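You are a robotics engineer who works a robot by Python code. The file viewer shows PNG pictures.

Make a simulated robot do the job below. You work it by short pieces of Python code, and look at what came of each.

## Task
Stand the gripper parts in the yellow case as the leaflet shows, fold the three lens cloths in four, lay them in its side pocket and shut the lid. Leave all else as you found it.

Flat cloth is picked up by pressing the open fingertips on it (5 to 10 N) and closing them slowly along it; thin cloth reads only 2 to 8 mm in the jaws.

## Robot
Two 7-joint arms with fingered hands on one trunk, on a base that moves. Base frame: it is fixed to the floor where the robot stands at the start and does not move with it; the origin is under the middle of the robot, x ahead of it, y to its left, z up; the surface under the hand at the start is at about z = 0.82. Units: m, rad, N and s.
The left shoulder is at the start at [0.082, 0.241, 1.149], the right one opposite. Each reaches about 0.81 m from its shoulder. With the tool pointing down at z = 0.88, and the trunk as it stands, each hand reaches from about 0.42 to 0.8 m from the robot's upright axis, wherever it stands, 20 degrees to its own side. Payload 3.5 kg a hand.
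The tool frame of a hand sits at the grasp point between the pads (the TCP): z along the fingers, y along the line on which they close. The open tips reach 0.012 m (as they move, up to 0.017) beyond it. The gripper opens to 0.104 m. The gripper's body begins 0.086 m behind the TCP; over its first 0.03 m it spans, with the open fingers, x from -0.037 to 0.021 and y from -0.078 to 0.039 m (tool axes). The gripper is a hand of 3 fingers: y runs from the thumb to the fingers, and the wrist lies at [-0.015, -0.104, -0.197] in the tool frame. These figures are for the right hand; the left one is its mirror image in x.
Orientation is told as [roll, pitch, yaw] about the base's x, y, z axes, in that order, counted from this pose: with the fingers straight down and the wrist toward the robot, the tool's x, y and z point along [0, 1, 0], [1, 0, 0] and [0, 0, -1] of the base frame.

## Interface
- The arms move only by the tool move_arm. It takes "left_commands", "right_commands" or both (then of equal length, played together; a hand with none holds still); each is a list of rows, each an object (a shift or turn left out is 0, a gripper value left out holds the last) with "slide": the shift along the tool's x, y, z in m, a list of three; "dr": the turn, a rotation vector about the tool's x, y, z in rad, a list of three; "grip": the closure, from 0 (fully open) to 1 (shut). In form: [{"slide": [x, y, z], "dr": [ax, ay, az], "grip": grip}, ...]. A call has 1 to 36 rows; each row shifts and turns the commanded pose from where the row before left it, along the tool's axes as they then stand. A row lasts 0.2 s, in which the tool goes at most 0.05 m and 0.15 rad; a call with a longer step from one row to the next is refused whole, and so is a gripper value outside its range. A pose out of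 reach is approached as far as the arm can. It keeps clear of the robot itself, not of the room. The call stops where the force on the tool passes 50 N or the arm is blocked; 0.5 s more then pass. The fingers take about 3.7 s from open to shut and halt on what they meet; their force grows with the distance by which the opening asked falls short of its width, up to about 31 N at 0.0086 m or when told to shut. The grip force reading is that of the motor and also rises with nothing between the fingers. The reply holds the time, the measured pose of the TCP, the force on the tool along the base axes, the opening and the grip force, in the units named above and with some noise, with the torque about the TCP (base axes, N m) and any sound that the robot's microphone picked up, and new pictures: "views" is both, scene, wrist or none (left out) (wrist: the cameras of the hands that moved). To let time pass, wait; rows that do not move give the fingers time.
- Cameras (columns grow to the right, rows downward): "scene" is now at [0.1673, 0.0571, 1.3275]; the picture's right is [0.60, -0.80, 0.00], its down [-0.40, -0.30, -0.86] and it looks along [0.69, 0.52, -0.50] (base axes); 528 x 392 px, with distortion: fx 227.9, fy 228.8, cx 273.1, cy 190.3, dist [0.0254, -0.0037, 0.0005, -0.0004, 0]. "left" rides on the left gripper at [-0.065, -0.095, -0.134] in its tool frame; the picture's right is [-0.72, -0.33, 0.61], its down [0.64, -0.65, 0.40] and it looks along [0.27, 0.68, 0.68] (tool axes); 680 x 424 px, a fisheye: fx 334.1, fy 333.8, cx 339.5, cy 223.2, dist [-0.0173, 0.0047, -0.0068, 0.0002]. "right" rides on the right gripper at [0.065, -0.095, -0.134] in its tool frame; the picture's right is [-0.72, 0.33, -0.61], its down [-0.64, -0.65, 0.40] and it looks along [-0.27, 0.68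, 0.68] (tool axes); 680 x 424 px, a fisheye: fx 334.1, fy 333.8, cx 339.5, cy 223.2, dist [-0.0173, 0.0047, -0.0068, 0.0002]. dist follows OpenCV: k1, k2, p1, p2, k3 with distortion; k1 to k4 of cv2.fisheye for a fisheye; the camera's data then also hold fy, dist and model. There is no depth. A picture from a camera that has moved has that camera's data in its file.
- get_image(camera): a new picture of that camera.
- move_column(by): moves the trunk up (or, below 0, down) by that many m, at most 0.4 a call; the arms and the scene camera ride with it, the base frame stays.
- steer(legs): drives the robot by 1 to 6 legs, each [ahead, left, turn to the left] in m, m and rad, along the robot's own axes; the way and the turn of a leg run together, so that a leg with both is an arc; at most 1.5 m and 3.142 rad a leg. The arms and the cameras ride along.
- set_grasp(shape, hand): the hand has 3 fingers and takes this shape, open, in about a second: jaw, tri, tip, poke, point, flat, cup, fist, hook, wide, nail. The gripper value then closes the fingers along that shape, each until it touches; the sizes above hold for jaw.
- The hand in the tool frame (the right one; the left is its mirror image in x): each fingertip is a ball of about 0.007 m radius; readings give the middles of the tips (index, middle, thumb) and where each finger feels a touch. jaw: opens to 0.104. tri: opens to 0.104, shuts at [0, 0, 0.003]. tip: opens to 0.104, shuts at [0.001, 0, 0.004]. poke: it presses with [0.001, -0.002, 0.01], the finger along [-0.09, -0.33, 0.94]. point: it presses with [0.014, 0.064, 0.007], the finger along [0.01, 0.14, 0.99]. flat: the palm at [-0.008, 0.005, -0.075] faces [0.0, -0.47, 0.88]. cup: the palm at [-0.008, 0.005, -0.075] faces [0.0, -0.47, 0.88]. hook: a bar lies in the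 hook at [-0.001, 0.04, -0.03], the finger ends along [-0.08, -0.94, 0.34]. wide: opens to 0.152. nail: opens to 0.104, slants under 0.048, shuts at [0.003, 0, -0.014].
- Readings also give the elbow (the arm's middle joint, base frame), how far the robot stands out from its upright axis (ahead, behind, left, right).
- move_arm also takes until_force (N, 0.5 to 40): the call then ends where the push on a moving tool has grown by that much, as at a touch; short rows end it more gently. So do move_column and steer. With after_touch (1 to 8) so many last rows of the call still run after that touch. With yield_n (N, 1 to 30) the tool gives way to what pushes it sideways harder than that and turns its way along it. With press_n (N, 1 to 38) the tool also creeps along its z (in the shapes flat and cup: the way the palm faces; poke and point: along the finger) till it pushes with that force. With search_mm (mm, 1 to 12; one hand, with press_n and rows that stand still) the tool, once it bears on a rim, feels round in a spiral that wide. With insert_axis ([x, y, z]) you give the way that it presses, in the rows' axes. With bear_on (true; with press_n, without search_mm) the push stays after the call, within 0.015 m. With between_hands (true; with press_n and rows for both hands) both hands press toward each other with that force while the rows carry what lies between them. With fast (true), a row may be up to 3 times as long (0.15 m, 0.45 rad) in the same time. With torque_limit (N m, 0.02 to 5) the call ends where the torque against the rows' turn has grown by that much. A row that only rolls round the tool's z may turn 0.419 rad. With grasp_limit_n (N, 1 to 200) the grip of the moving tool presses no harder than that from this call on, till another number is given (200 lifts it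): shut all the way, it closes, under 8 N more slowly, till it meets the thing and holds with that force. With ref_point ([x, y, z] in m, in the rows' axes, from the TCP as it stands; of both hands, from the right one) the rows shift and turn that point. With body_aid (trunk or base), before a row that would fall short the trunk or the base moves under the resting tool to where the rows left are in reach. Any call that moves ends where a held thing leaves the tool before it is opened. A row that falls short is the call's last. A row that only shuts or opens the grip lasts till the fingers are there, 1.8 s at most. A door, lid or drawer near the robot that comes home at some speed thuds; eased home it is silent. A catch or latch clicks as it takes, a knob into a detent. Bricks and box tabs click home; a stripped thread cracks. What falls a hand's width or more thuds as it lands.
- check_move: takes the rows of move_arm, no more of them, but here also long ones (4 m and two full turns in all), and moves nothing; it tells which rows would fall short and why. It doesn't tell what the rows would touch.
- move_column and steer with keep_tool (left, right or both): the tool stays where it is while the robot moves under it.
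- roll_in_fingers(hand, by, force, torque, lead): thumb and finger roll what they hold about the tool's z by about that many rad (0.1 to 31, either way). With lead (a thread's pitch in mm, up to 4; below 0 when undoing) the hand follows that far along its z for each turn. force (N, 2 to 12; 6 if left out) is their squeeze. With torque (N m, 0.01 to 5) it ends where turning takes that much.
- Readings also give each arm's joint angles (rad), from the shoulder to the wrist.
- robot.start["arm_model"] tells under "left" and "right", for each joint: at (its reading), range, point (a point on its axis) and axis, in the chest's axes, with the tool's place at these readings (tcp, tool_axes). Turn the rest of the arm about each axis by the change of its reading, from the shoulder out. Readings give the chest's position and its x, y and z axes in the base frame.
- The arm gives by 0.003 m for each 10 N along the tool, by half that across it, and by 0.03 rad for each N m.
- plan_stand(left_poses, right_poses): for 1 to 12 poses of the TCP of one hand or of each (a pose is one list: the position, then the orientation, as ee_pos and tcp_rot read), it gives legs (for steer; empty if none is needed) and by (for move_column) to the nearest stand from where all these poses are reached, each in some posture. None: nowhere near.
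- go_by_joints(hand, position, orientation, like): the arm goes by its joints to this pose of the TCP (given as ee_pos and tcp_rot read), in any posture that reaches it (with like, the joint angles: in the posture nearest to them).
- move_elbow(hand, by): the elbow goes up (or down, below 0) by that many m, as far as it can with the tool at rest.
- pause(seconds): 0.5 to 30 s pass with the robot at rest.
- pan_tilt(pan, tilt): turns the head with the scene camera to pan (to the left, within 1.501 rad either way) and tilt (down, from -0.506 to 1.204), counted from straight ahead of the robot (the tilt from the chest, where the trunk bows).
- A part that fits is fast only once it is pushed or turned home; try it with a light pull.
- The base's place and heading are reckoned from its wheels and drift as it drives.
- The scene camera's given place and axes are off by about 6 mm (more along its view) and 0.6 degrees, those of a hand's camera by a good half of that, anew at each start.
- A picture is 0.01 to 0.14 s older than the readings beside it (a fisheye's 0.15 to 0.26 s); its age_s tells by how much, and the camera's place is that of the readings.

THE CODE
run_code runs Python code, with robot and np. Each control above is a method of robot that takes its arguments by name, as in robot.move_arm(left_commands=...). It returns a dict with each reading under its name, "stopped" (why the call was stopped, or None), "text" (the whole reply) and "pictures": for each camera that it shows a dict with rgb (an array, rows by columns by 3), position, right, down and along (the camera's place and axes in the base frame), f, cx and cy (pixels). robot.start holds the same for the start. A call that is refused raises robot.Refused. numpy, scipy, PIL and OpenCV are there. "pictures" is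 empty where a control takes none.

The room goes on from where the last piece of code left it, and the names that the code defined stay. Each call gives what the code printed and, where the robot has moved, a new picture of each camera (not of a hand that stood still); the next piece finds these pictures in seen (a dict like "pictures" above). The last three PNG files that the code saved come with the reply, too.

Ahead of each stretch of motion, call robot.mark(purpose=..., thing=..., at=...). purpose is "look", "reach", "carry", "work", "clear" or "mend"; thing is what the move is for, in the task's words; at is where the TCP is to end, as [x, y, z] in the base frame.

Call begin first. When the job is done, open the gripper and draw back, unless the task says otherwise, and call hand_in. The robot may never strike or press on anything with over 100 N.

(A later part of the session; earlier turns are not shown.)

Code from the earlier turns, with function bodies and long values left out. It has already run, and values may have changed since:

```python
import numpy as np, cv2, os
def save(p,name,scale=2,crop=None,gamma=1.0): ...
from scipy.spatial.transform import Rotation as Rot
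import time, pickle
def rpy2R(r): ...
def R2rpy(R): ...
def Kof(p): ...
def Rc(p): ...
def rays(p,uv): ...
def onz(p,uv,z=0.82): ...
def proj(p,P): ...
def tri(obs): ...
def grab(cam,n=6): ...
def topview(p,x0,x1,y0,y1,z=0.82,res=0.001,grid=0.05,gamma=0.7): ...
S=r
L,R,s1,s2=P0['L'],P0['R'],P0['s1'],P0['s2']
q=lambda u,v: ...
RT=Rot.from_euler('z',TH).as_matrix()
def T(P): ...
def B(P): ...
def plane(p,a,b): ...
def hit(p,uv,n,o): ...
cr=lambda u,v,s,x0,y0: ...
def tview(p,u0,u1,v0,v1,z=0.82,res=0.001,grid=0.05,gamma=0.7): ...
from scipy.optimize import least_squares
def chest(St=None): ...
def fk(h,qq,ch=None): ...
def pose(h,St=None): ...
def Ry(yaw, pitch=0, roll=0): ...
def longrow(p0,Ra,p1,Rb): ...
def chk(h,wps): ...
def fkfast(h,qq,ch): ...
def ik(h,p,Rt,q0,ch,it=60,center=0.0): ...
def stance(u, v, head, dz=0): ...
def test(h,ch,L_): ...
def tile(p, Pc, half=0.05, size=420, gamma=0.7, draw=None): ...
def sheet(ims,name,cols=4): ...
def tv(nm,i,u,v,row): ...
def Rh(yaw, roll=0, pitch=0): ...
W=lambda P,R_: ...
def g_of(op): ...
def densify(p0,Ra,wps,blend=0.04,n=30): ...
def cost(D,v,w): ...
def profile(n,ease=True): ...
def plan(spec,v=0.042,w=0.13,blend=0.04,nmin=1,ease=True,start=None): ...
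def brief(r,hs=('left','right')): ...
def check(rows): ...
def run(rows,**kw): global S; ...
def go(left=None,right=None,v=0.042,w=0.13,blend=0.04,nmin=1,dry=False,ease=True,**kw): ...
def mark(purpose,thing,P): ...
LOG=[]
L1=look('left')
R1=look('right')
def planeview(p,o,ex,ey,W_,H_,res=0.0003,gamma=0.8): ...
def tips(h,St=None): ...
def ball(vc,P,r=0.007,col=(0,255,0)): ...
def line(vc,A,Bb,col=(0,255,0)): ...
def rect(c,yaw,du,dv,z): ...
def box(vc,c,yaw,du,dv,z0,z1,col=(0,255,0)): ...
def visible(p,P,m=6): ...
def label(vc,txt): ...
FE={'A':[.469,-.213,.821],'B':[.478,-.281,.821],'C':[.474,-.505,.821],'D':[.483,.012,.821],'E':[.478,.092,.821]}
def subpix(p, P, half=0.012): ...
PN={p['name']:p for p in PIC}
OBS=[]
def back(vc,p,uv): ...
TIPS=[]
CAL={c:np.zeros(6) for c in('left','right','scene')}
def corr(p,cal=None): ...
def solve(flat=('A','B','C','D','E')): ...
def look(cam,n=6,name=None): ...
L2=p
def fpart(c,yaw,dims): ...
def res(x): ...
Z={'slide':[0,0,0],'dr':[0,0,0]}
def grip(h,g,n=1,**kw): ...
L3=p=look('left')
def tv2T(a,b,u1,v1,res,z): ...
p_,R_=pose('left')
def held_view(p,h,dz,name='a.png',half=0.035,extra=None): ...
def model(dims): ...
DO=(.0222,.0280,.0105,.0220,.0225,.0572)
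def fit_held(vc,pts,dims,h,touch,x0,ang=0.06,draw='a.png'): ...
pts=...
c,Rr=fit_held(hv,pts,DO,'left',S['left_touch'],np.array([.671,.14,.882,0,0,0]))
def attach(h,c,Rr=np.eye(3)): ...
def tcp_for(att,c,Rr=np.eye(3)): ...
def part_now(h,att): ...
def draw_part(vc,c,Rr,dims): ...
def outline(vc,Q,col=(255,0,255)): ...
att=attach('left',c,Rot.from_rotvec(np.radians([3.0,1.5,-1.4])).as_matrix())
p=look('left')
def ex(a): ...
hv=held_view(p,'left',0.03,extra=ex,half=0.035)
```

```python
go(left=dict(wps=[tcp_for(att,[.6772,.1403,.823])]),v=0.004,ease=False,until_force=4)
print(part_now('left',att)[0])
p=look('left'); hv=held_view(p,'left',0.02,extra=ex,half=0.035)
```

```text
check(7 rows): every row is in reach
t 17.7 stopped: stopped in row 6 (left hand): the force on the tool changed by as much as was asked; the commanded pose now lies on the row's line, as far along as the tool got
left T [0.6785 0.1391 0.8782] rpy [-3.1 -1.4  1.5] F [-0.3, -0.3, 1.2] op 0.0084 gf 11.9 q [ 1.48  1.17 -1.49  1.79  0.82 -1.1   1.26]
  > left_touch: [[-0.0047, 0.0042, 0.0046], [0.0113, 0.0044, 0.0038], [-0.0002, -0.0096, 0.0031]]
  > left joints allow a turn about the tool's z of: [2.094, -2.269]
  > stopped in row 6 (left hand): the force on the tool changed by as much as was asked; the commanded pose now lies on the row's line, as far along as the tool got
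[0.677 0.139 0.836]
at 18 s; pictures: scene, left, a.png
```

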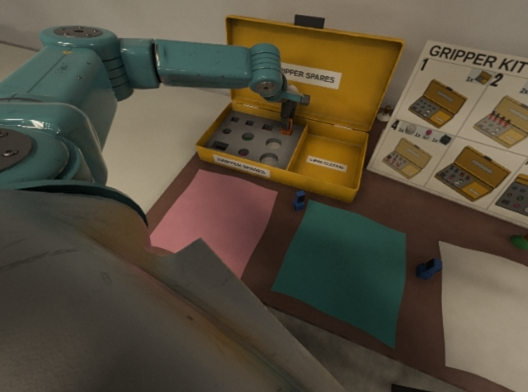

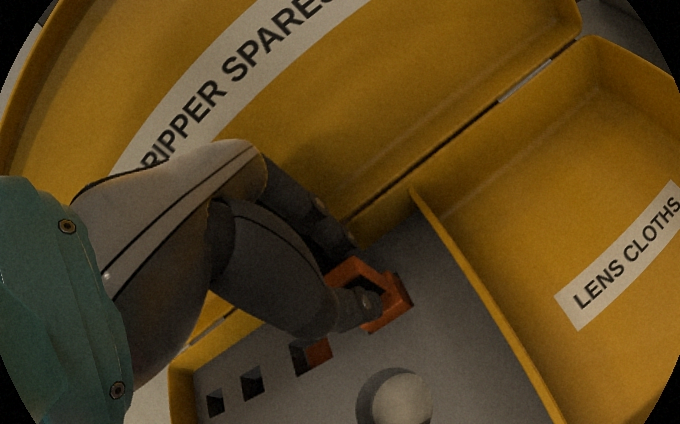

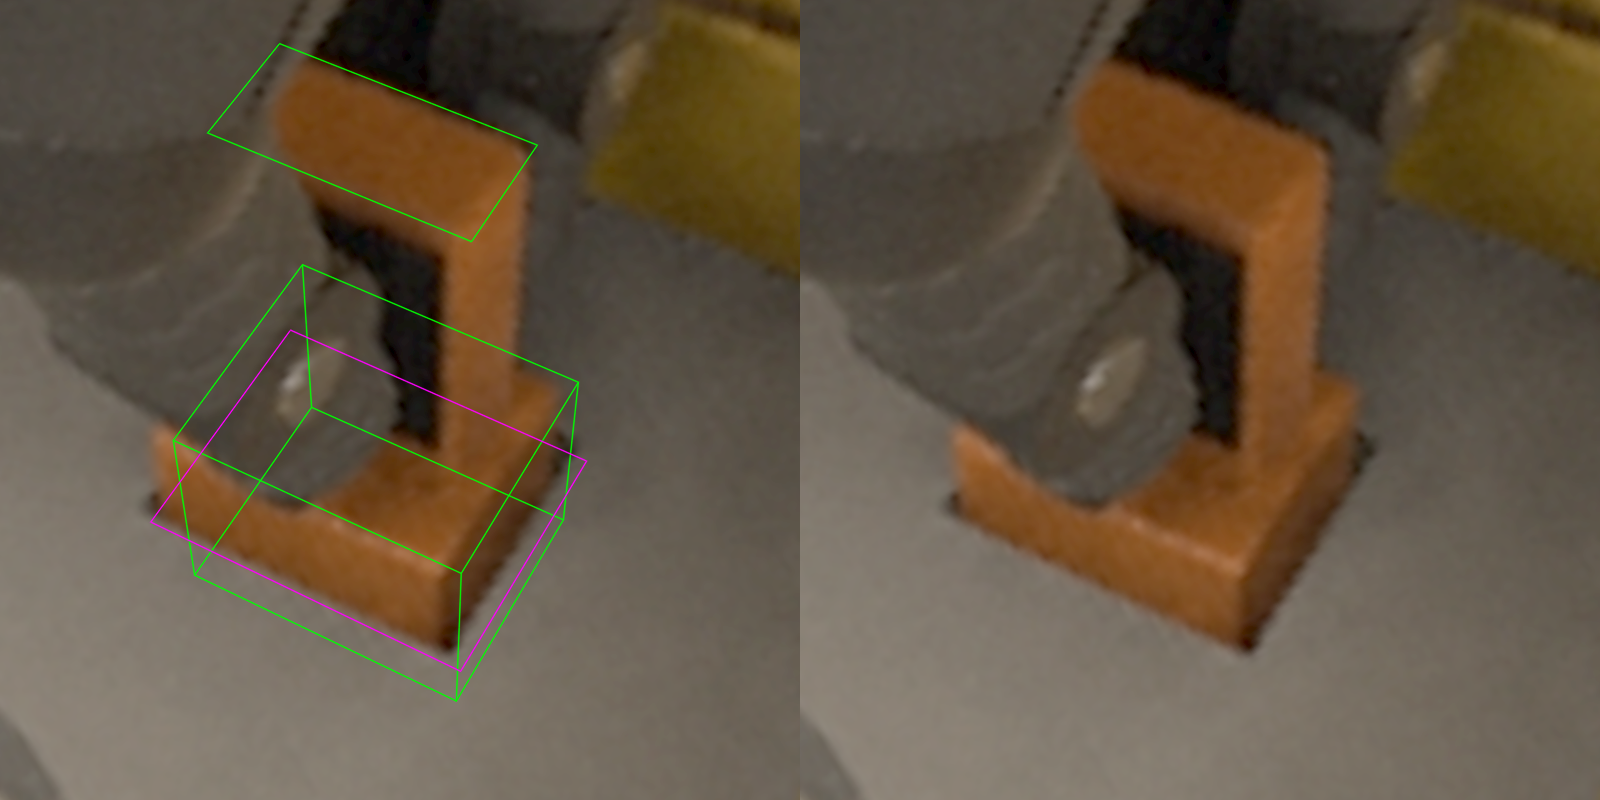

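```python
p_,R_=pose('left')
rows={'left':[longrow(p_,R_,p_+B([0,0.002,0]),R_)]+[dict(Z) for _ in range(5)]}
r=run(rows,press_n=6)
print(part_now('left',att)[0])
p=look('left'); hv=held_view(p,'left',0.02,extra=ex,half=0.035)
```

```text
t 19.2 stopped: None
left T [0.6783 0.1396 0.8776] rpy [-3.3 -1.6  1.4] F [-0.3, -3.3, 5.6] op 0.0084 gf 11.5 q [ 1.48  1.18 -1.49  1.79  0.81 -1.09  1.26]
  > left_mean force: [-0.67, -3.03, 5.07]
  > left_touch: [[-0.0053, 0.0046, 0.0041], [0.0108, 0.0045, 0.0036], [-0.0004, -0.0115, 0.0027]]
  > right_mean force: [-0.32, -0.08, 0.04]
  > left joints allow a turn about the tool's z of: [2.094, -2.269]
[0.6768 0.1393 0.8354]
at 19 s; pictures: scene, a.png
```

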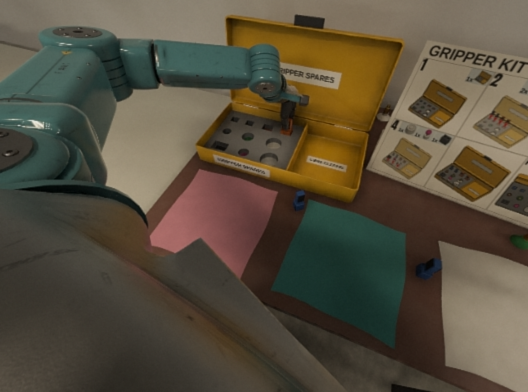

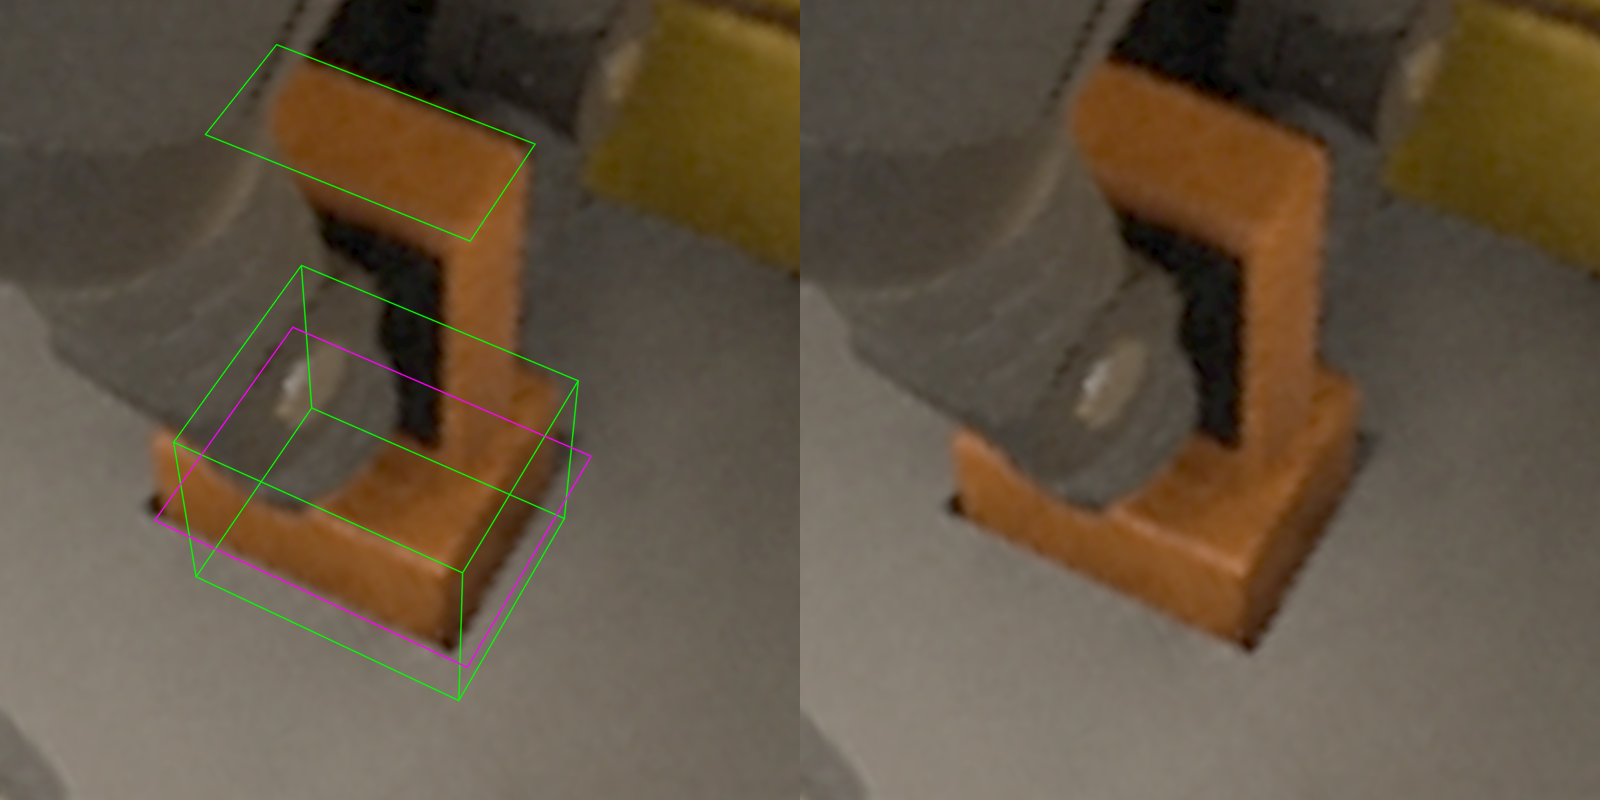

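```python
L5=p; L4=corr(LOG[-3])
ps=[corr(L),corr(R),L3,L5]
tl_=[tile(pp,B([.677,.20,.842]),0.028,480,0.55) for pp in ps]
sheet([label(dict(t,rgb=t['rgb'].copy()),str(i)) for i,t in enumerate(tl_)],'a.png',4)
```

```text
at 19 s; pictures: a.png
```

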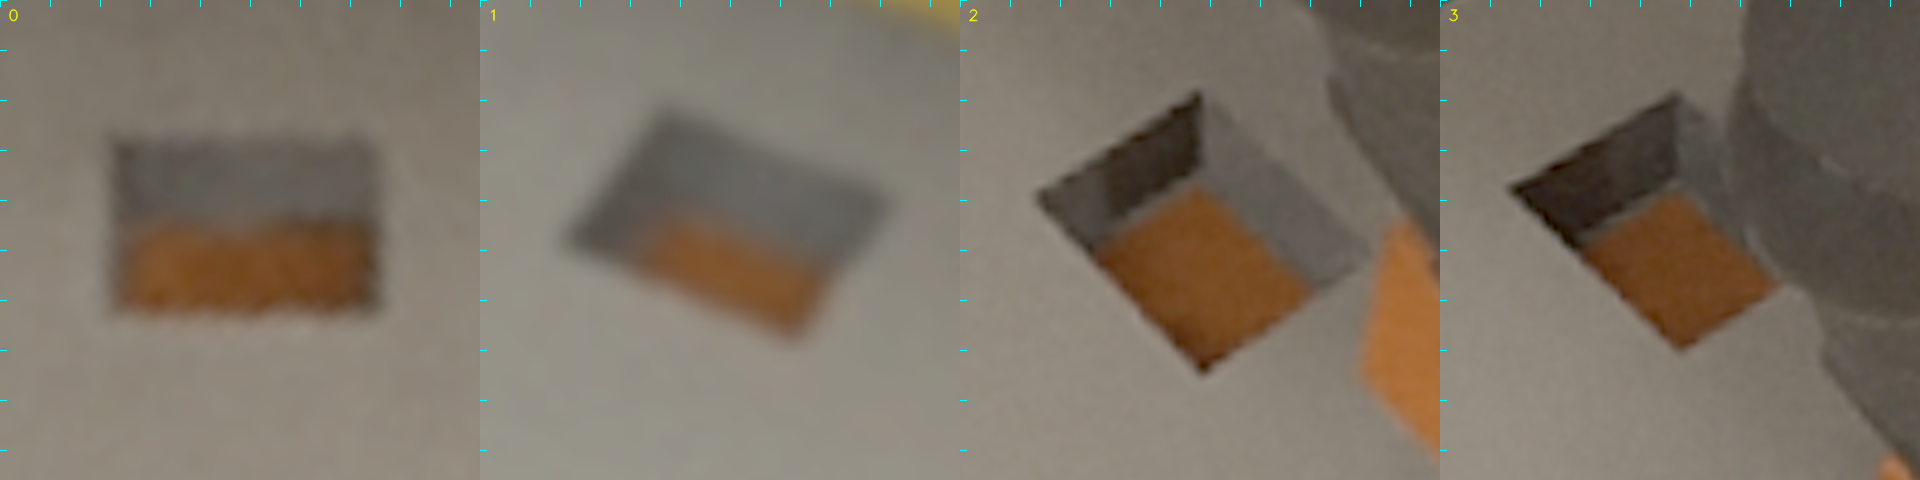

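```python
mark('clear','orange gripper finger',[.678,.14,.95])
r=grip('left',g_of(0.034))
p=look('left'); hv=held_view(p,'left',0.02,half=0.035)
mark('reach','blue gripper finger',[.390,-.242,.93])
go(left=dict(wps=[W([.676,.14,.96],Rh(0)),W([.50,-.08,.99],Rh(-50)),W([.390,-.240,.935],Rh(-90))]),blend=0.05)
p=look('left'); save(p,'b.png',2.5,gamma=0.6)
```

```text
t 21.5 stopped: None
left T [0.6786 0.1394 0.8784] rpy [-3.3 -1.6  1.4] F [0.5, 0.0, 0.4] op 0.0323 gf 0.1 q [ 1.48  1.18 -1.49  1.79  0.81 -1.09  1.26]
  > left_mean force: [0.54, -0.14, 0.44]
  > left_touch: [-, [0.0109, 0.0432, -0.0007], -]
  > right_mean force: [-0.26, -0.07, 0.07]
  > left joints allow a turn about the tool's z of: [2.094, -2.269]
check(15 rows): every row is in reach
t 24.9 stopped: None
left T [ 0.3914 -0.2395  0.9297] rpy [ -0.1   0.7 -89.7] F [0.4, 0.4, 0.2] op 0.033 gf 0.1 q [ 1.61  0.31 -1.49  1.81  1.24 -1.04  0.37]
  > left joints allow a turn about the tool's z of: [1.92, -2.618]
at 25 s; pictures: scene, left, a.png, b.png
```

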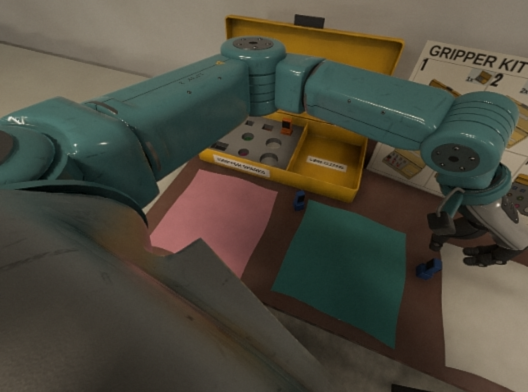

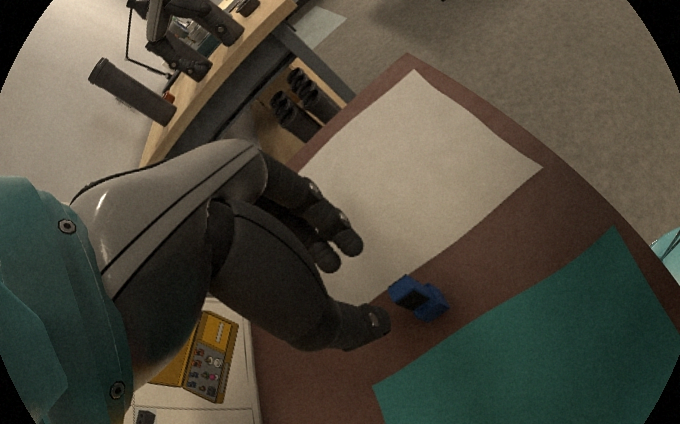

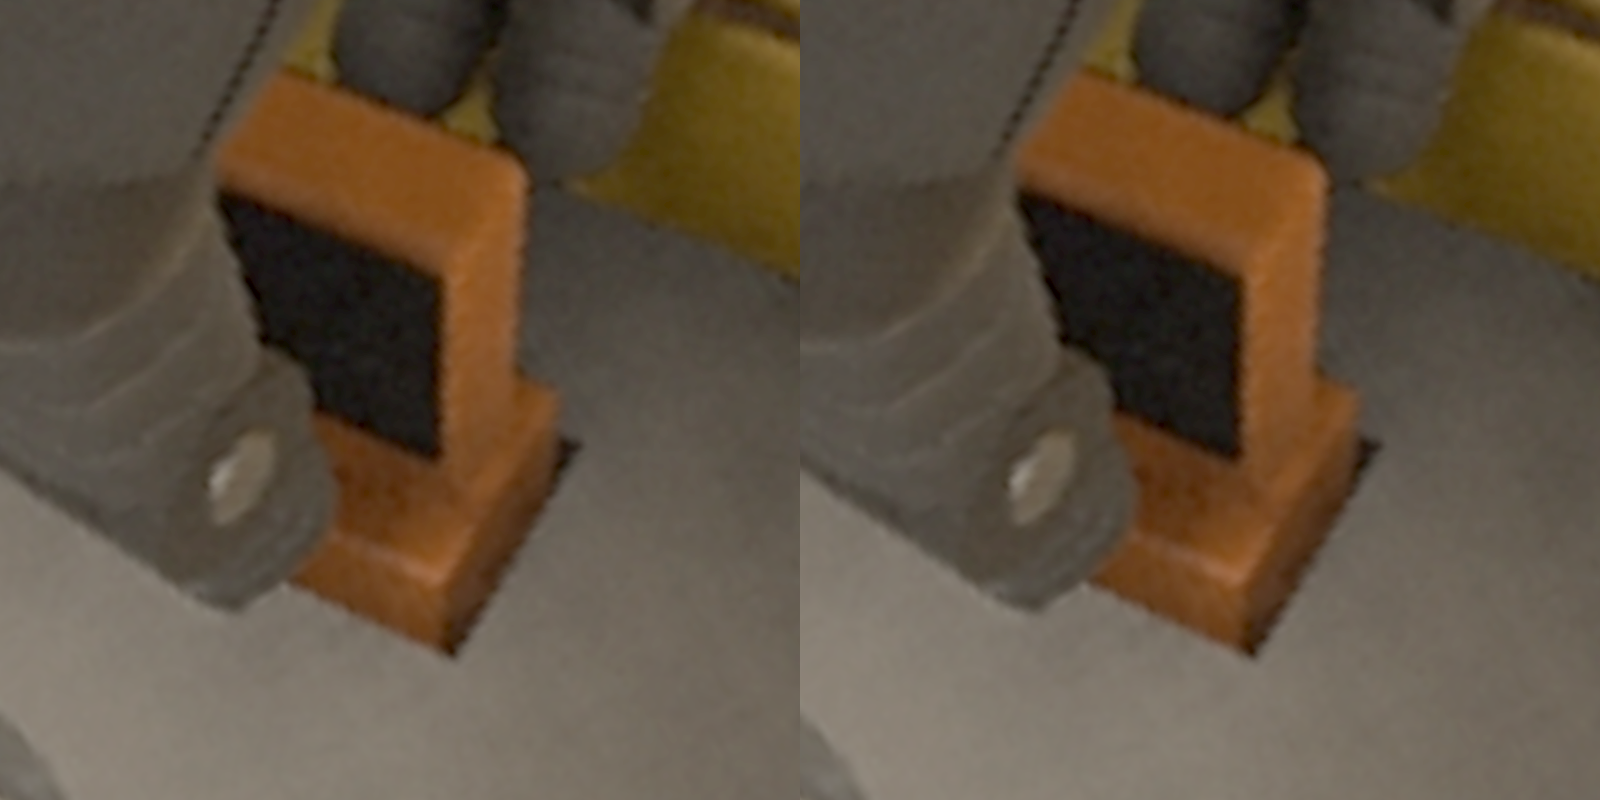

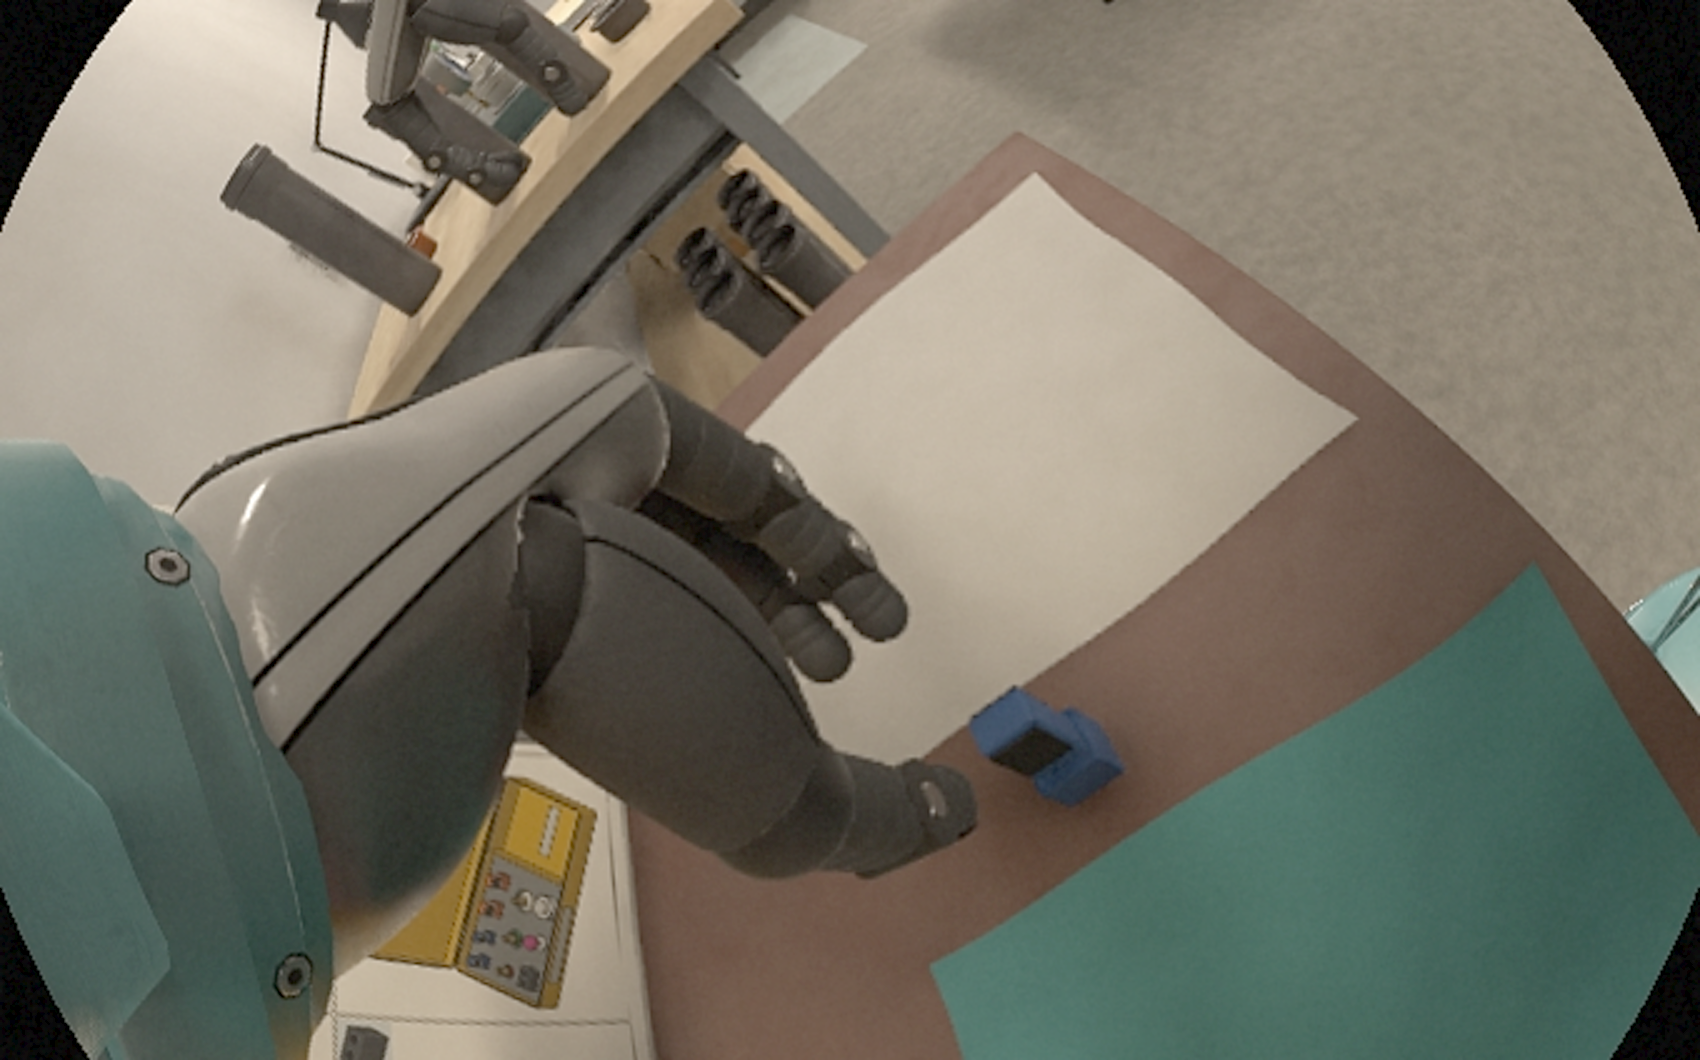

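```python
def cmdR(h):
    key=h+' fingertips at the last pose, as now bent (base frame)'
    f=lambda s:np.array(robot.check_move(**{h+'_commands':[{'slide':s,'dr':[0,0,0]}]})[key]).mean(0)
    o=f([0,0,0]); ex_=f([2.0,0,0])-o; ey_=f([0,2.0,0])-o
    U,_,Vt=np.linalg.svd(np.c_[ex_/2,ey_/2,np.cross(ex_,ey_)/4]); return U@Vt
t0=time.time(); E=cmdR('left').T@pose('left')[1]; print(np.degrees(Rot.from_matrix(E).as_rotvec()),time.time()-t0)
def fixrows(rows):
    for h in rows:
        E=cmdR(h).T@pose(h)[1]
        for r in rows[h]:
            r['slide']=list(map(float,E@r['slide'])); r['dr']=list(map(float,E@r['dr']))
    return rows
def go(left=None,right=None,v=0.042,w=0.13,blend=0.04,nmin=1,dry=False,ease=True,force=False,**kw):
    spec={h:s for h,s in(('left',left),('right',right)) if s}
    rows,poses=plan(spec,v,w,blend,nmin,ease); rows=fixrows(rows)
    ok=check(rows)
    if (ok or force) and not dry: return run(rows,**kw)
    if not ok: print('NOT RUN')
L6=p
def gridtile(p,Pt,half=0.035,size=800,gamma=0.55):
    t=tile(p,B(Pt),half,size,gamma); return t
TB=gridtile(L6,[.390,-.242,.85]); TB2=gridtile(corr(L),[.390,-.242,.85])
sheet([TB,TB2],'a.png',2)
```

```text
Traceback (most recent call last):
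  File "code30", line 7, in <module>
    t0=time.time(); E=cmdR('left').T@pose('left')[1]; print(np.degrees(Rot.from_matrix(E).as_rotvec()),time.time()-t0)
                      ~~~~^^^^^^^^
  File "code30", line 5, in cmdR
    o=f([0,0,0]); ex_=f([2.0,0,0])-o; ey_=f([0,2.0,0])-o
                      ~^^^^^^^^^^^
  File "code30", line 4, in <lambda>
    f=lambda s:np.array(robot.check_move(**{h+'_commands':[{'slide':s,'dr':[0,0,0]}]})[key]).mean(0)
                        ~~~~~~~~~~~~~~~~^^^^^^^^^^^^^^^^^^^^^^^^^^^^^^^^^^^^^^^^^^^^^^
Refused: 2.0 is not a number from -1.5 to 1.5
at 25 s; pictures: scene
```

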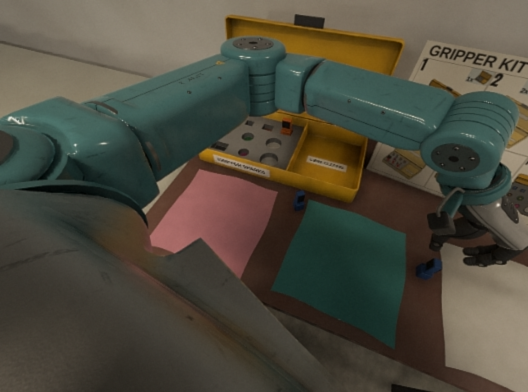

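```python
def cmdR(h):
    key=h+' fingertips at the last pose, as now bent (base frame)'
    f=lambda s:np.array(robot.check_move(**{h+'_commands':[{'slide':s,'dr':[0,0,0]}]})[key]).mean(0)
    o=f([0,0,0]); ex_=f([1.0,0,0])-o; ey_=f([0,1.0,0])-o
    U,_,Vt=np.linalg.svd(np.c_[ex_,ey_,np.cross(ex_,ey_)]); return U@Vt
t0=time.time(); E=cmdR('left').T@pose('left')[1]; print(np.degrees(Rot.from_matrix(E).as_rotvec()),time.time()-t0)
def fixrows(rows):
    for h in rows:
        E=cmdR(h).T@pose(h)[1]
        for r in rows[h]:
            r['slide']=list(map(float,E@r['slide'])); r['dr']=list(map(float,E@r['dr']))
    return rows
def go(left=None,right=None,v=0.042,w=0.13,blend=0.04,nmin=1,dry=False,ease=True,force=False,**kw):
    spec={h:s for h,s in(('left',left),('right',right)) if s}
    rows,poses=plan(spec,v,w,blend,nmin,ease); rows=fixrows(rows)
    ok=check(rows)
    if (ok or force) and not dry: return run(rows,**kw)
    if not ok: print('NOT RUN')
L6=p
def gridtile(p,Pt,half=0.035,size=800,gamma=0.55):
    t=tile(p,B(Pt),half,size,gamma); return t
TB=gridtile(L6,[.390,-.242,.85]); TB2=gridtile(corr(L),[.390,-.242,.85])
sheet([TB,TB2],'a.png',2)
```

```text
[ 0.4007  0.0562 -0.1259] 1.0767860412597656
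at 25 s; pictures: scene, a.png
```

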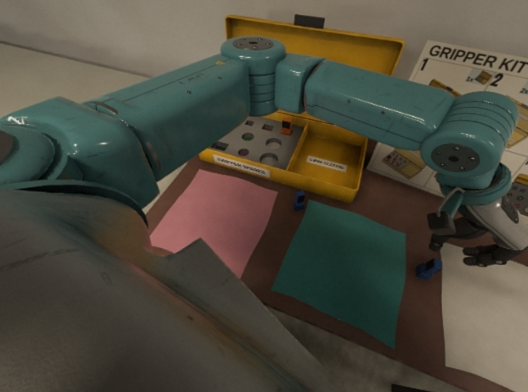

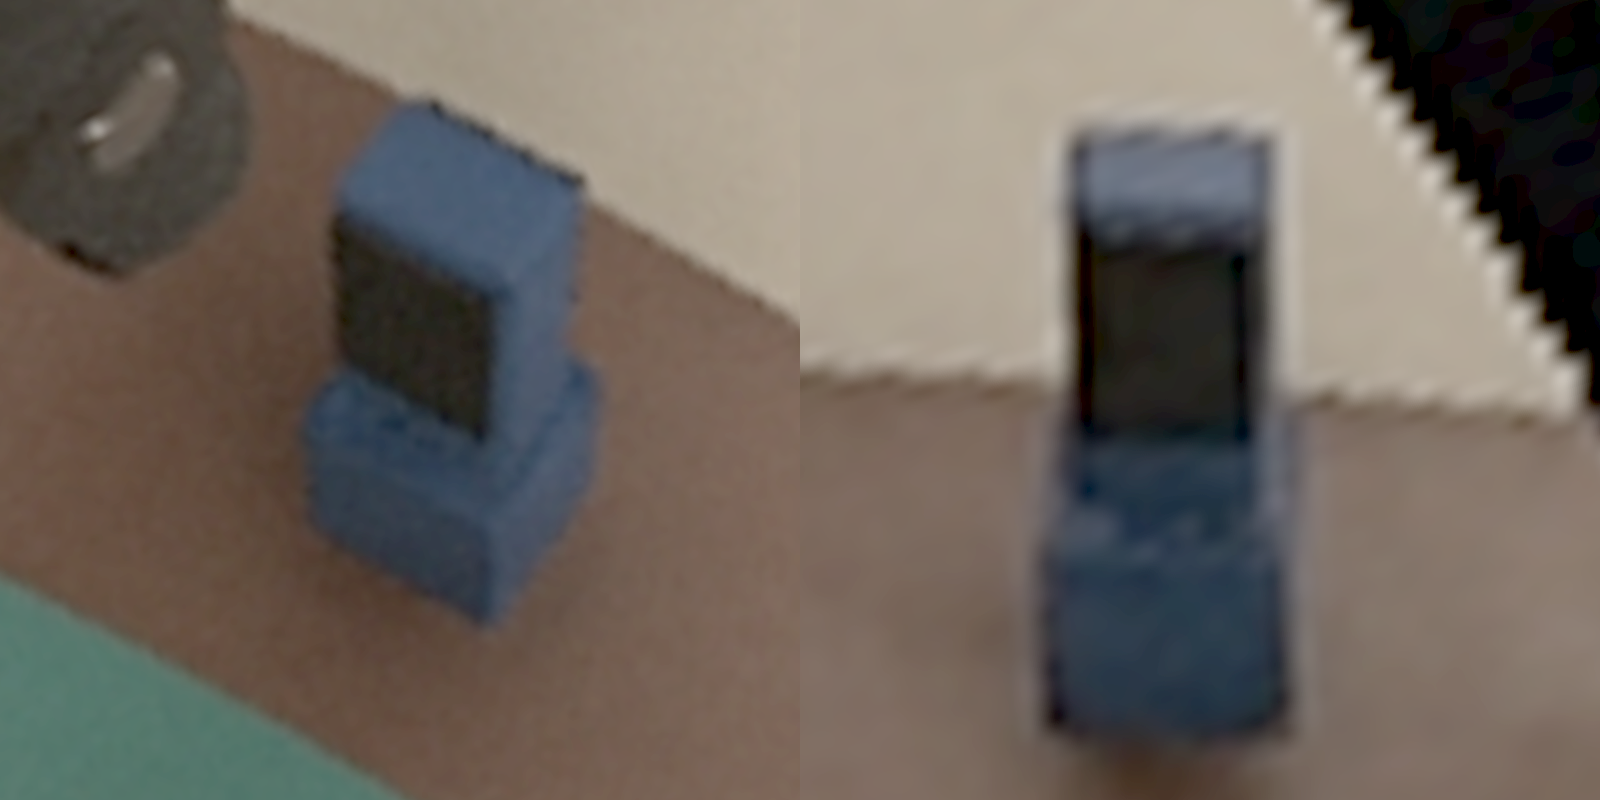

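```python
def fit_stand(views,x0,fixdims=None,z0=0.8185):
    def res(x):
        d=fixdims or x[3:]; M=model(d); Rr=Rot.from_euler('z',x[2],degrees=True).as_matrix(); r=[]
        for vc,pts,sg in views:
            for k,uv in pts.items(): r+=list((proj(vc,B(np.array([x[0],x[1],z0])+Rr@M[k]))-uv)/sg)
        return np.array(r)
    s=least_squares(res,x0,x_scale=[.001,.001,1]+[.001]*(len(x0)-3)); print(s.x,'res',np.abs(s.fun).max().round(1)); return s.x
x=fit_stand([(TB,dict(t1=(410,95),t2=(585,182),t3=(510,282),t4=(335,185),m_fl=(300,425),m_fr=(488,520),m_br=(603,378),b_fl=(311,520),b_fr=(489,628),b_br=(594,475)),5),
 (TB2,dict(t1=(275,130),t2=(468,130),t3=(468,232),t4=(278,232),b_fl=(248,738),b_fr=(488,738),m_fl=(242,545),m_fr=(492,545)),10)],[.39,-.242,-90,.018,.02,.01,.016,.02,.06])
DB=tuple(x[3:])
```

```text
[  0.39    -0.2506 -92.5875   0.0205   0.0214   0.0113   0.0167   0.0174   0.0531] res 7.2
at 25 s; pictures: none, as the robot has not moved
```

```python
RAW={p['name']:p for p in LOG}; print(list(RAW))
L6r=L6['raw']; L3r=L3['raw']; L5r=L5['raw']; L2r=L2['raw']
FE.update({'F':[.255,-.205,.818],'G':[.25,-.285,.818],'H':[.255,-.512,.818],'P2fl':[.6645,.2155,.845],'P2fr':[.6645,.184,.845],'P2bl':[.6897,.2155,.845]})
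for k,uv in (('F',q(1536,563)),('G',q(1358,418)),('H',q(1036,171))): FE[k]=list(T(onz(L6,uv,0.818)))
def cornersheet(keys,pics,name='a.png',half=0.015,res=0.00015):
    ims=[]
    for k in keys:
        P=FE[k]
        for p in pics:
            c=corr(p); im=tview(c,P[0]-half,P[0]+half-1e-6,P[1]-half,P[1]+half-1e-6,z=P[2],res=res,grid=0,gamma=0.6)
            if not visible(c,B(P)): im[:]=0
            ims.append(label({'rgb':im},k+' '+p['name']))
    sheet(ims,name,len(pics)); return dict(FE={k:list(FE[k]) for k in keys},CAL={k:v.copy() for k,v in CAL.items()},half=half,res=res)
CS=cornersheet(['A','B','C','F','G','H'],[L6r,L2r,L1,s1,s2,R1])
ims=[]
for p in(L6r,):
    vc=tile(p,p['tips'][:2].mean(0),0.02,400,0.6); p['tt']=dict(vc); ims.append(label(vc,p['name']))
sheet(ims,'b.png',1)
```

```text
['L1', 'R1', 'l2', 'l3', 'l4', 'l5', 'l6', 'l7', 'l8', 'l9']
at 25 s; pictures: a.png, b.png
```

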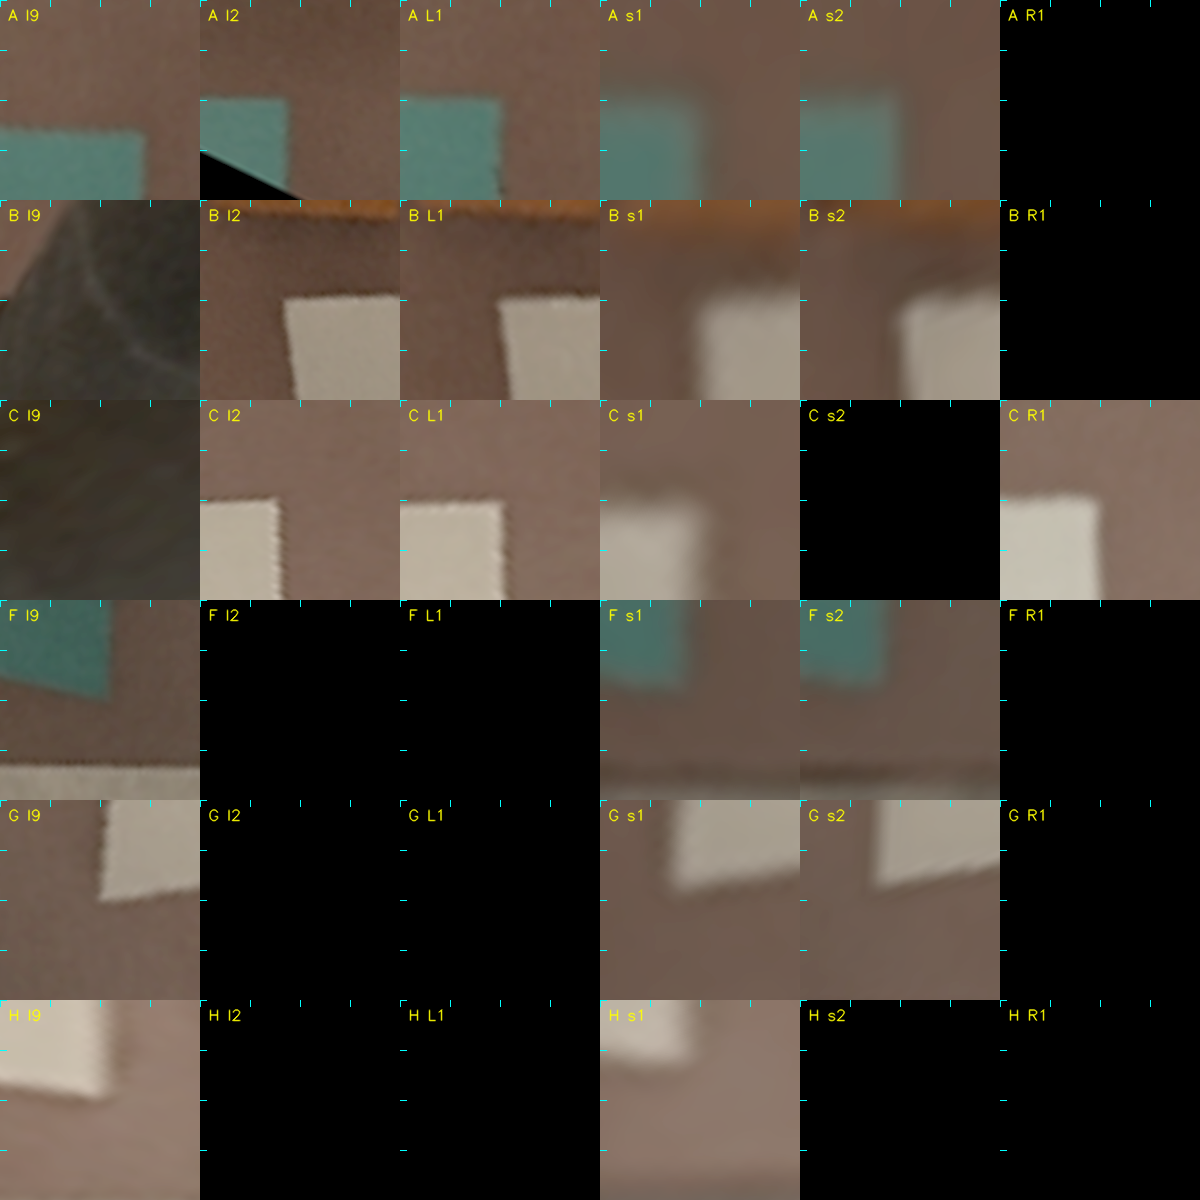

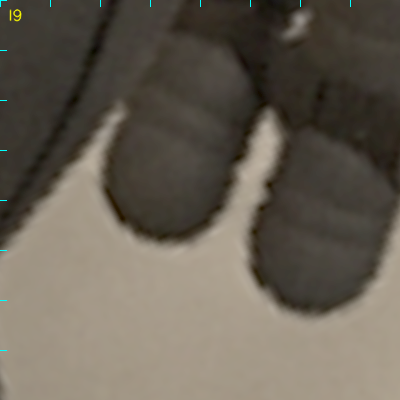

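```python
PN.update(RAW)
def addpicks(CS,picks):
    for k,d in picks.items():
        for nm,(a,b) in d.items():
            P=np.array(CS['FE'][k])+[CS['half']-b*CS['res'],CS['half']-a*CS['res'],0]
            OBS.append((PN[nm],k,proj(corr(PN[nm],CS['CAL']),B(P))))
addpicks(CS,{'A':dict(l9=(145,133),l2=(88,98)),'B':dict(l2=(84,98)),'C':dict(l2=(78,98)),'F':dict(l9=(108,100),s1=(86,90),s2=(84,90)),'G':dict(l9=(100,102),s1=(70,92),s2=(76,88)),'H':dict(l9=(106,100),s1=(92,68))})
FE['P2br']=[.6897,.184,.845]
for t,pp,d in zip(tl_,ps,[dict(bl=(108,134),br=(381,134),fr=(383,316),fl=(108,316)),dict(bl=(183,100),br=(415,198),fr=(320,348),fl=(78,243)),dict(bl=(241,90),fl=(74,197),fr=(243,375),br=(411,255)),dict(bl=(237,91),fl=(66,188),fr=(241,351))]):
    for k,uv in d.items(): OBS.append((pp['raw'],'P2'+k,back(t,pp,uv)))
for i,uv in enumerate(((314,250),(167,178))): TIPS.append((L6r,L6r['tips'][i],back(L6r['tt'],L6r,uv)))
pxB={k:back(TB,L6,v) for k,v in dict(t1=(410,95),t2=(585,182),t3=(510,282),t4=(335,185),m_fl=(300,425),m_fr=(488,520),m_br=(603,378),b_fl=(311,520),b_fr=(489,628),b_br=(594,475)).items()}
cL=corr(L); pxB2={k:back(TB2,cL,v) for k,v in dict(t1=(275,130),t2=(468,130),t3=(468,232),t4=(278,232),b_fl=(248,738),b_fr=(488,738),m_fl=(242,545),m_fr=(492,545)).items()}
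s=solve(flat=tuple('ABCDEFGH'))
for (p,k,uv),e in zip(OBS,s.fun[:2*len(OBS)].reshape(-1,2)*.5):
    if np.abs(e).max()>0.7: print(p['name'],k,e)
print({k:np.round(v,4) for k,v in FE.items()})
```

```text
left [-0.0029  0.0047 -0.0014 -0.0013  0.0001  0.003 ]
right [-0.0025 -0.0005 -0.0049 -0.0004 -0.0035  0.0063]
scene [ 0.0042  0.0029 -0.003  -0.0091  0.0022  0.0057]
cloth z 0.8211277375531467 rms 0.6994706492941938 tips [ 0.36  0.84 -0.12 -1.2   0.72 -0.12  0.12 -0.6  -0.48 -0.   -0.72 -1.8   0.48 -0.   -0.72 -0.12 -1.08 -3.12  0.36 -2.64]
L A [ 0.4227 -0.7985]
L1 A [-1.0597  0.4857]
L1 B [-1.4794  0.9015]
L1 C [-1.9952  1.4202]
s2 D [-0.7751 -0.1157]
s2 E [-1.0721 -0.3853]
l9 A [-0.5006  4.1484]
s1 G [ 0.8111 -0.6934]
s1 H [0.9455 0.5166]
l4 P2bl [-1.3512 -0.0203]
l4 P2fl [-0.9631  0.512 ]
l4 P2fr [-0.9072  0.1029]
l7 P2fl [ 1.365  -0.2376]
l7 P2fr [1.6169 0.0059]
{'A': array([ 0.4691, -0.2135,  0.8208]), 'B': array([ 0.477 , -0.2783,  0.8211]), 'C': array([ 0.4767, -0.5071,  0.8211]), 'D': array([0.4821, 0.0167, 0.8211]), 'E': array([0.4768, 0.0958, 0.821 ]), 'F': array([ 0.2377, -0.2   ,  0.8212]), 'G': array([ 0.2443, -0.277 ,  0.8213]), 'H': array([ 0.2411, -0.5044,  0.8213]), 'P2fl': array([0.661 , 0.2158, 0.8476]), 'P2fr': array([0.6615, 0.1843, 0.8467]), 'P2bl': array([0.6872, 0.2163, 0.8475]), 'P2br': array([0.6866, 0.1841, 0.8471])}
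at 25 s; pictures: none, as the robot has not moved
```

```python
PERT={}
def corr(p,cal=None,pert=None):
    raw=p.get('raw',p); x=(cal or CAL)[raw['cam']]; M=Rc(raw)
    d=(PERT if pert is None else pert).get(raw['name'],np.zeros(6))
    o=dict(raw); o['raw']=raw; o['position']=np.array(raw['position'])+(x[:3]+d[:3])@M
    o['right'],o['down'],o['along']=cv2.Rodrigues(x[3:6]+d[3:])[0]@M
    if len(x)>6: o['f']=raw['f']*(1+x[6]); o['fy']=raw['fy']*(1+x[6])
    return o
def solve(flat,sp=(.0007,.002),sf=1e-5,zprior=(0.821,0.005)):
    names=list(FE); cams=['left','right','scene']; pn=sorted({p['name'] for p,_,_ in OBS}); n0=22; n1=n0+3*len(names)
    def unpack(x): return {c:x[7*i:7*i+7] for i,c in enumerate(cams)},{k:x[n0+3*i:n0+3+3*i] for i,k in enumerate(names)},{k:x[n1+6*i:n1+6*i+6] for i,k in enumerate(pn)}
    def res(x):
        cal,X,pe=unpack(x); r=[]; cc={}
        for p,k,uv in OBS:
            if p['name'] not in cc: cc[p['name']]=corr(p,cal,pe)
            r+=list((proj(cc[p['name']],B(X[k]))-uv)/0.4)
        for p,P,uv in TIPS: r+=list((proj(corr(p,cal,{}),P)-uv)/1.5)
        for c in cams: r+=list(cal[c][:6]/(np.array([.006,.006,.009,.01,.01,.01])*(1 if c=='scene' else .6)))+[cal[c][6]/sf]
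        for k in pn: r+=list(pe[k]/np.repeat(sp,3))
        for k in flat: r.append((X[k][2]-x[21])/0.0005)
        r.append((x[21]-zprior[0])/zprior[1])
        return np.array(r)
    x0=np.r_[np.concatenate([np.r_[CAL[c][:6],0] for c in cams]),0.821,np.concatenate([FE[k] for k in names]),np.zeros(6*len(pn))]
    s=least_squares(res,x0,x_scale=0.001,max_nfev=12)
    cal,X,pe=unpack(s.x); CAL.update(cal); PERT.update(pe)
    for k in names: FE[k]=list(X[k])
    for c in cams: print(c,CAL[c])
    print('cloth z',s.x[21],'cost',s.cost,'rms',np.sqrt(np.mean(s.fun[:2*len(OBS)]**2))*.4,'tips',(s.fun[2*len(OBS):2*len(OBS)+2*len(TIPS)]*1.5).round(1))
    for k in pn: print(' ',k,PERT[k])
    return s
s=solve(tuple('ABCDEFGH'),sf=0.01)
for (p,k,uv),e in zip(OBS,s.fun[:2*len(OBS)].reshape(-1,2)*.4):
    if np.abs(e).max()>0.7: print(p['name'],k,e)
print({k:np.round(v,4) for k,v in FE.items()})
```

```text
left [-0.0019  0.003  -0.0019  0.0043  0.0047  0.0039 -0.0048]
right [-0.0019 -0.0004  0.0011  0.0001 -0.002   0.0066 -0.0104]
scene [ 0.0025  0.0021 -0.0022 -0.0078 -0.0005  0.0065 -0.0039]
cloth z 0.8212726616899971 cost 24.41378820986165 rms 0.16579158787038978 tips [ 0.4  1.8  0.1 -0.4  0.5  0.9  0.1  0.2 -0.6 -0.6 -0.5 -2.  -0.1  0.  -0.8  0.4 -1.4 -2.1  0.3 -1.9]
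  L [ 0.0003 -0.0003  0.0001 -0.0013 -0.0015  0.0003]
  L1 [-0.0004  0.0003  0.0008  0.0006  0.002  -0.0007]
  R [ 0.0004  0.0002 -0.0001  0.0002 -0.0007 -0.0001]
  R1 [ 0.0002  0.0005  0.0001  0.0011 -0.0007  0.0007]
  l2 [ 0.0001 -0.0002 -0.0003 -0.0005 -0.0007 -0.    ]
  l4 [-0.0005 -0.     -0.     -0.0001  0.001  -0.0004]
  l7 [ 0.0007  0.      0.0001 -0.     -0.0011  0.0005]
  l9 [-0.0003  0.0009 -0.0008  0.0026  0.0008  0.0007]
  s1 [ 0.0004 -0.     -0.0001 -0.0003 -0.0014  0.001 ]
  s2 [-0.0004  0.0001  0.     -0.      0.0014 -0.0008]
{'A': array([ 0.4685, -0.2136,  0.8212]), 'B': array([ 0.4767, -0.279 ,  0.8213]), 'C': array([ 0.4767, -0.509 ,  0.8214]), 'D': array([0.4815, 0.0158, 0.8213]), 'E': array([0.4761, 0.0949, 0.8212]), 'F': array([ 0.2371, -0.1992,  0.8213]), 'G': array([ 0.244 , -0.2765,  0.8212]), 'H': array([ 0.2421, -0.5055,  0.8212]), 'P2fl': array([0.6607, 0.2162, 0.8473]), 'P2fr': array([0.6614, 0.1845, 0.8462]), 'P2bl': array([0.6872, 0.2168, 0.8466]), 'P2br': array([0.6864, 0.1845, 0.8475])}
at 25 s; pictures: none, as the robot has not moved
```

```python
x=fit_stand([(corr(L6),pxB,1),(corr(L),pxB2,0.6)],[.39,-.242,-90,.018,.02,.01,.016,.02,.06],z0=0.82)
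DB=tuple(x[3:])
x=fit_stand([(corr(L6,pert={}),pxB,1)],[.39,-.242,-90],fixdims=DB,z0=0.82)
```

```text
[  0.3882  -0.2446 -91.3901   0.0192   0.021    0.0116   0.0166   0.023    0.0583] res 1.9
[  0.3872  -0.246  -92.2803] res 1.1
at 25 s; pictures: none, as the robot has not moved
```

```python
G=[.3858,-.2462,.867]
mark('reach','blue gripper finger',G)
go(left=dict(wps=[W([G[0],G[1],.90],Rh(-92)),W(G,Rh(-92))],grip=g_of(0.028)),v=0.022)
p=look('left')
def ex(a):
    draw_part(a,np.array([.3875,-.2455,.82]),Rot.from_euler('z',-92,degrees=True).as_matrix(),DB)
    for t in tips('left'): ball(a,t)
hv=held_view(p,'left',0.015,extra=ex,half=0.035)
```

```text
check(3 rows): every row is in reach
t 26.0 stopped: None
left T [ 0.3859 -0.2454  0.8674] rpy [  0.   -0.3 -92.4] F [0.1, -0.1, 0.1] op 0.029 gf 0.0 q [ 1.49  0.3  -1.55  1.76  1.13 -0.93  0.31]
  > left joints allow a turn about the tool's z of: [1.745, -2.443]
at 26 s; pictures: scene, left, a.png
```

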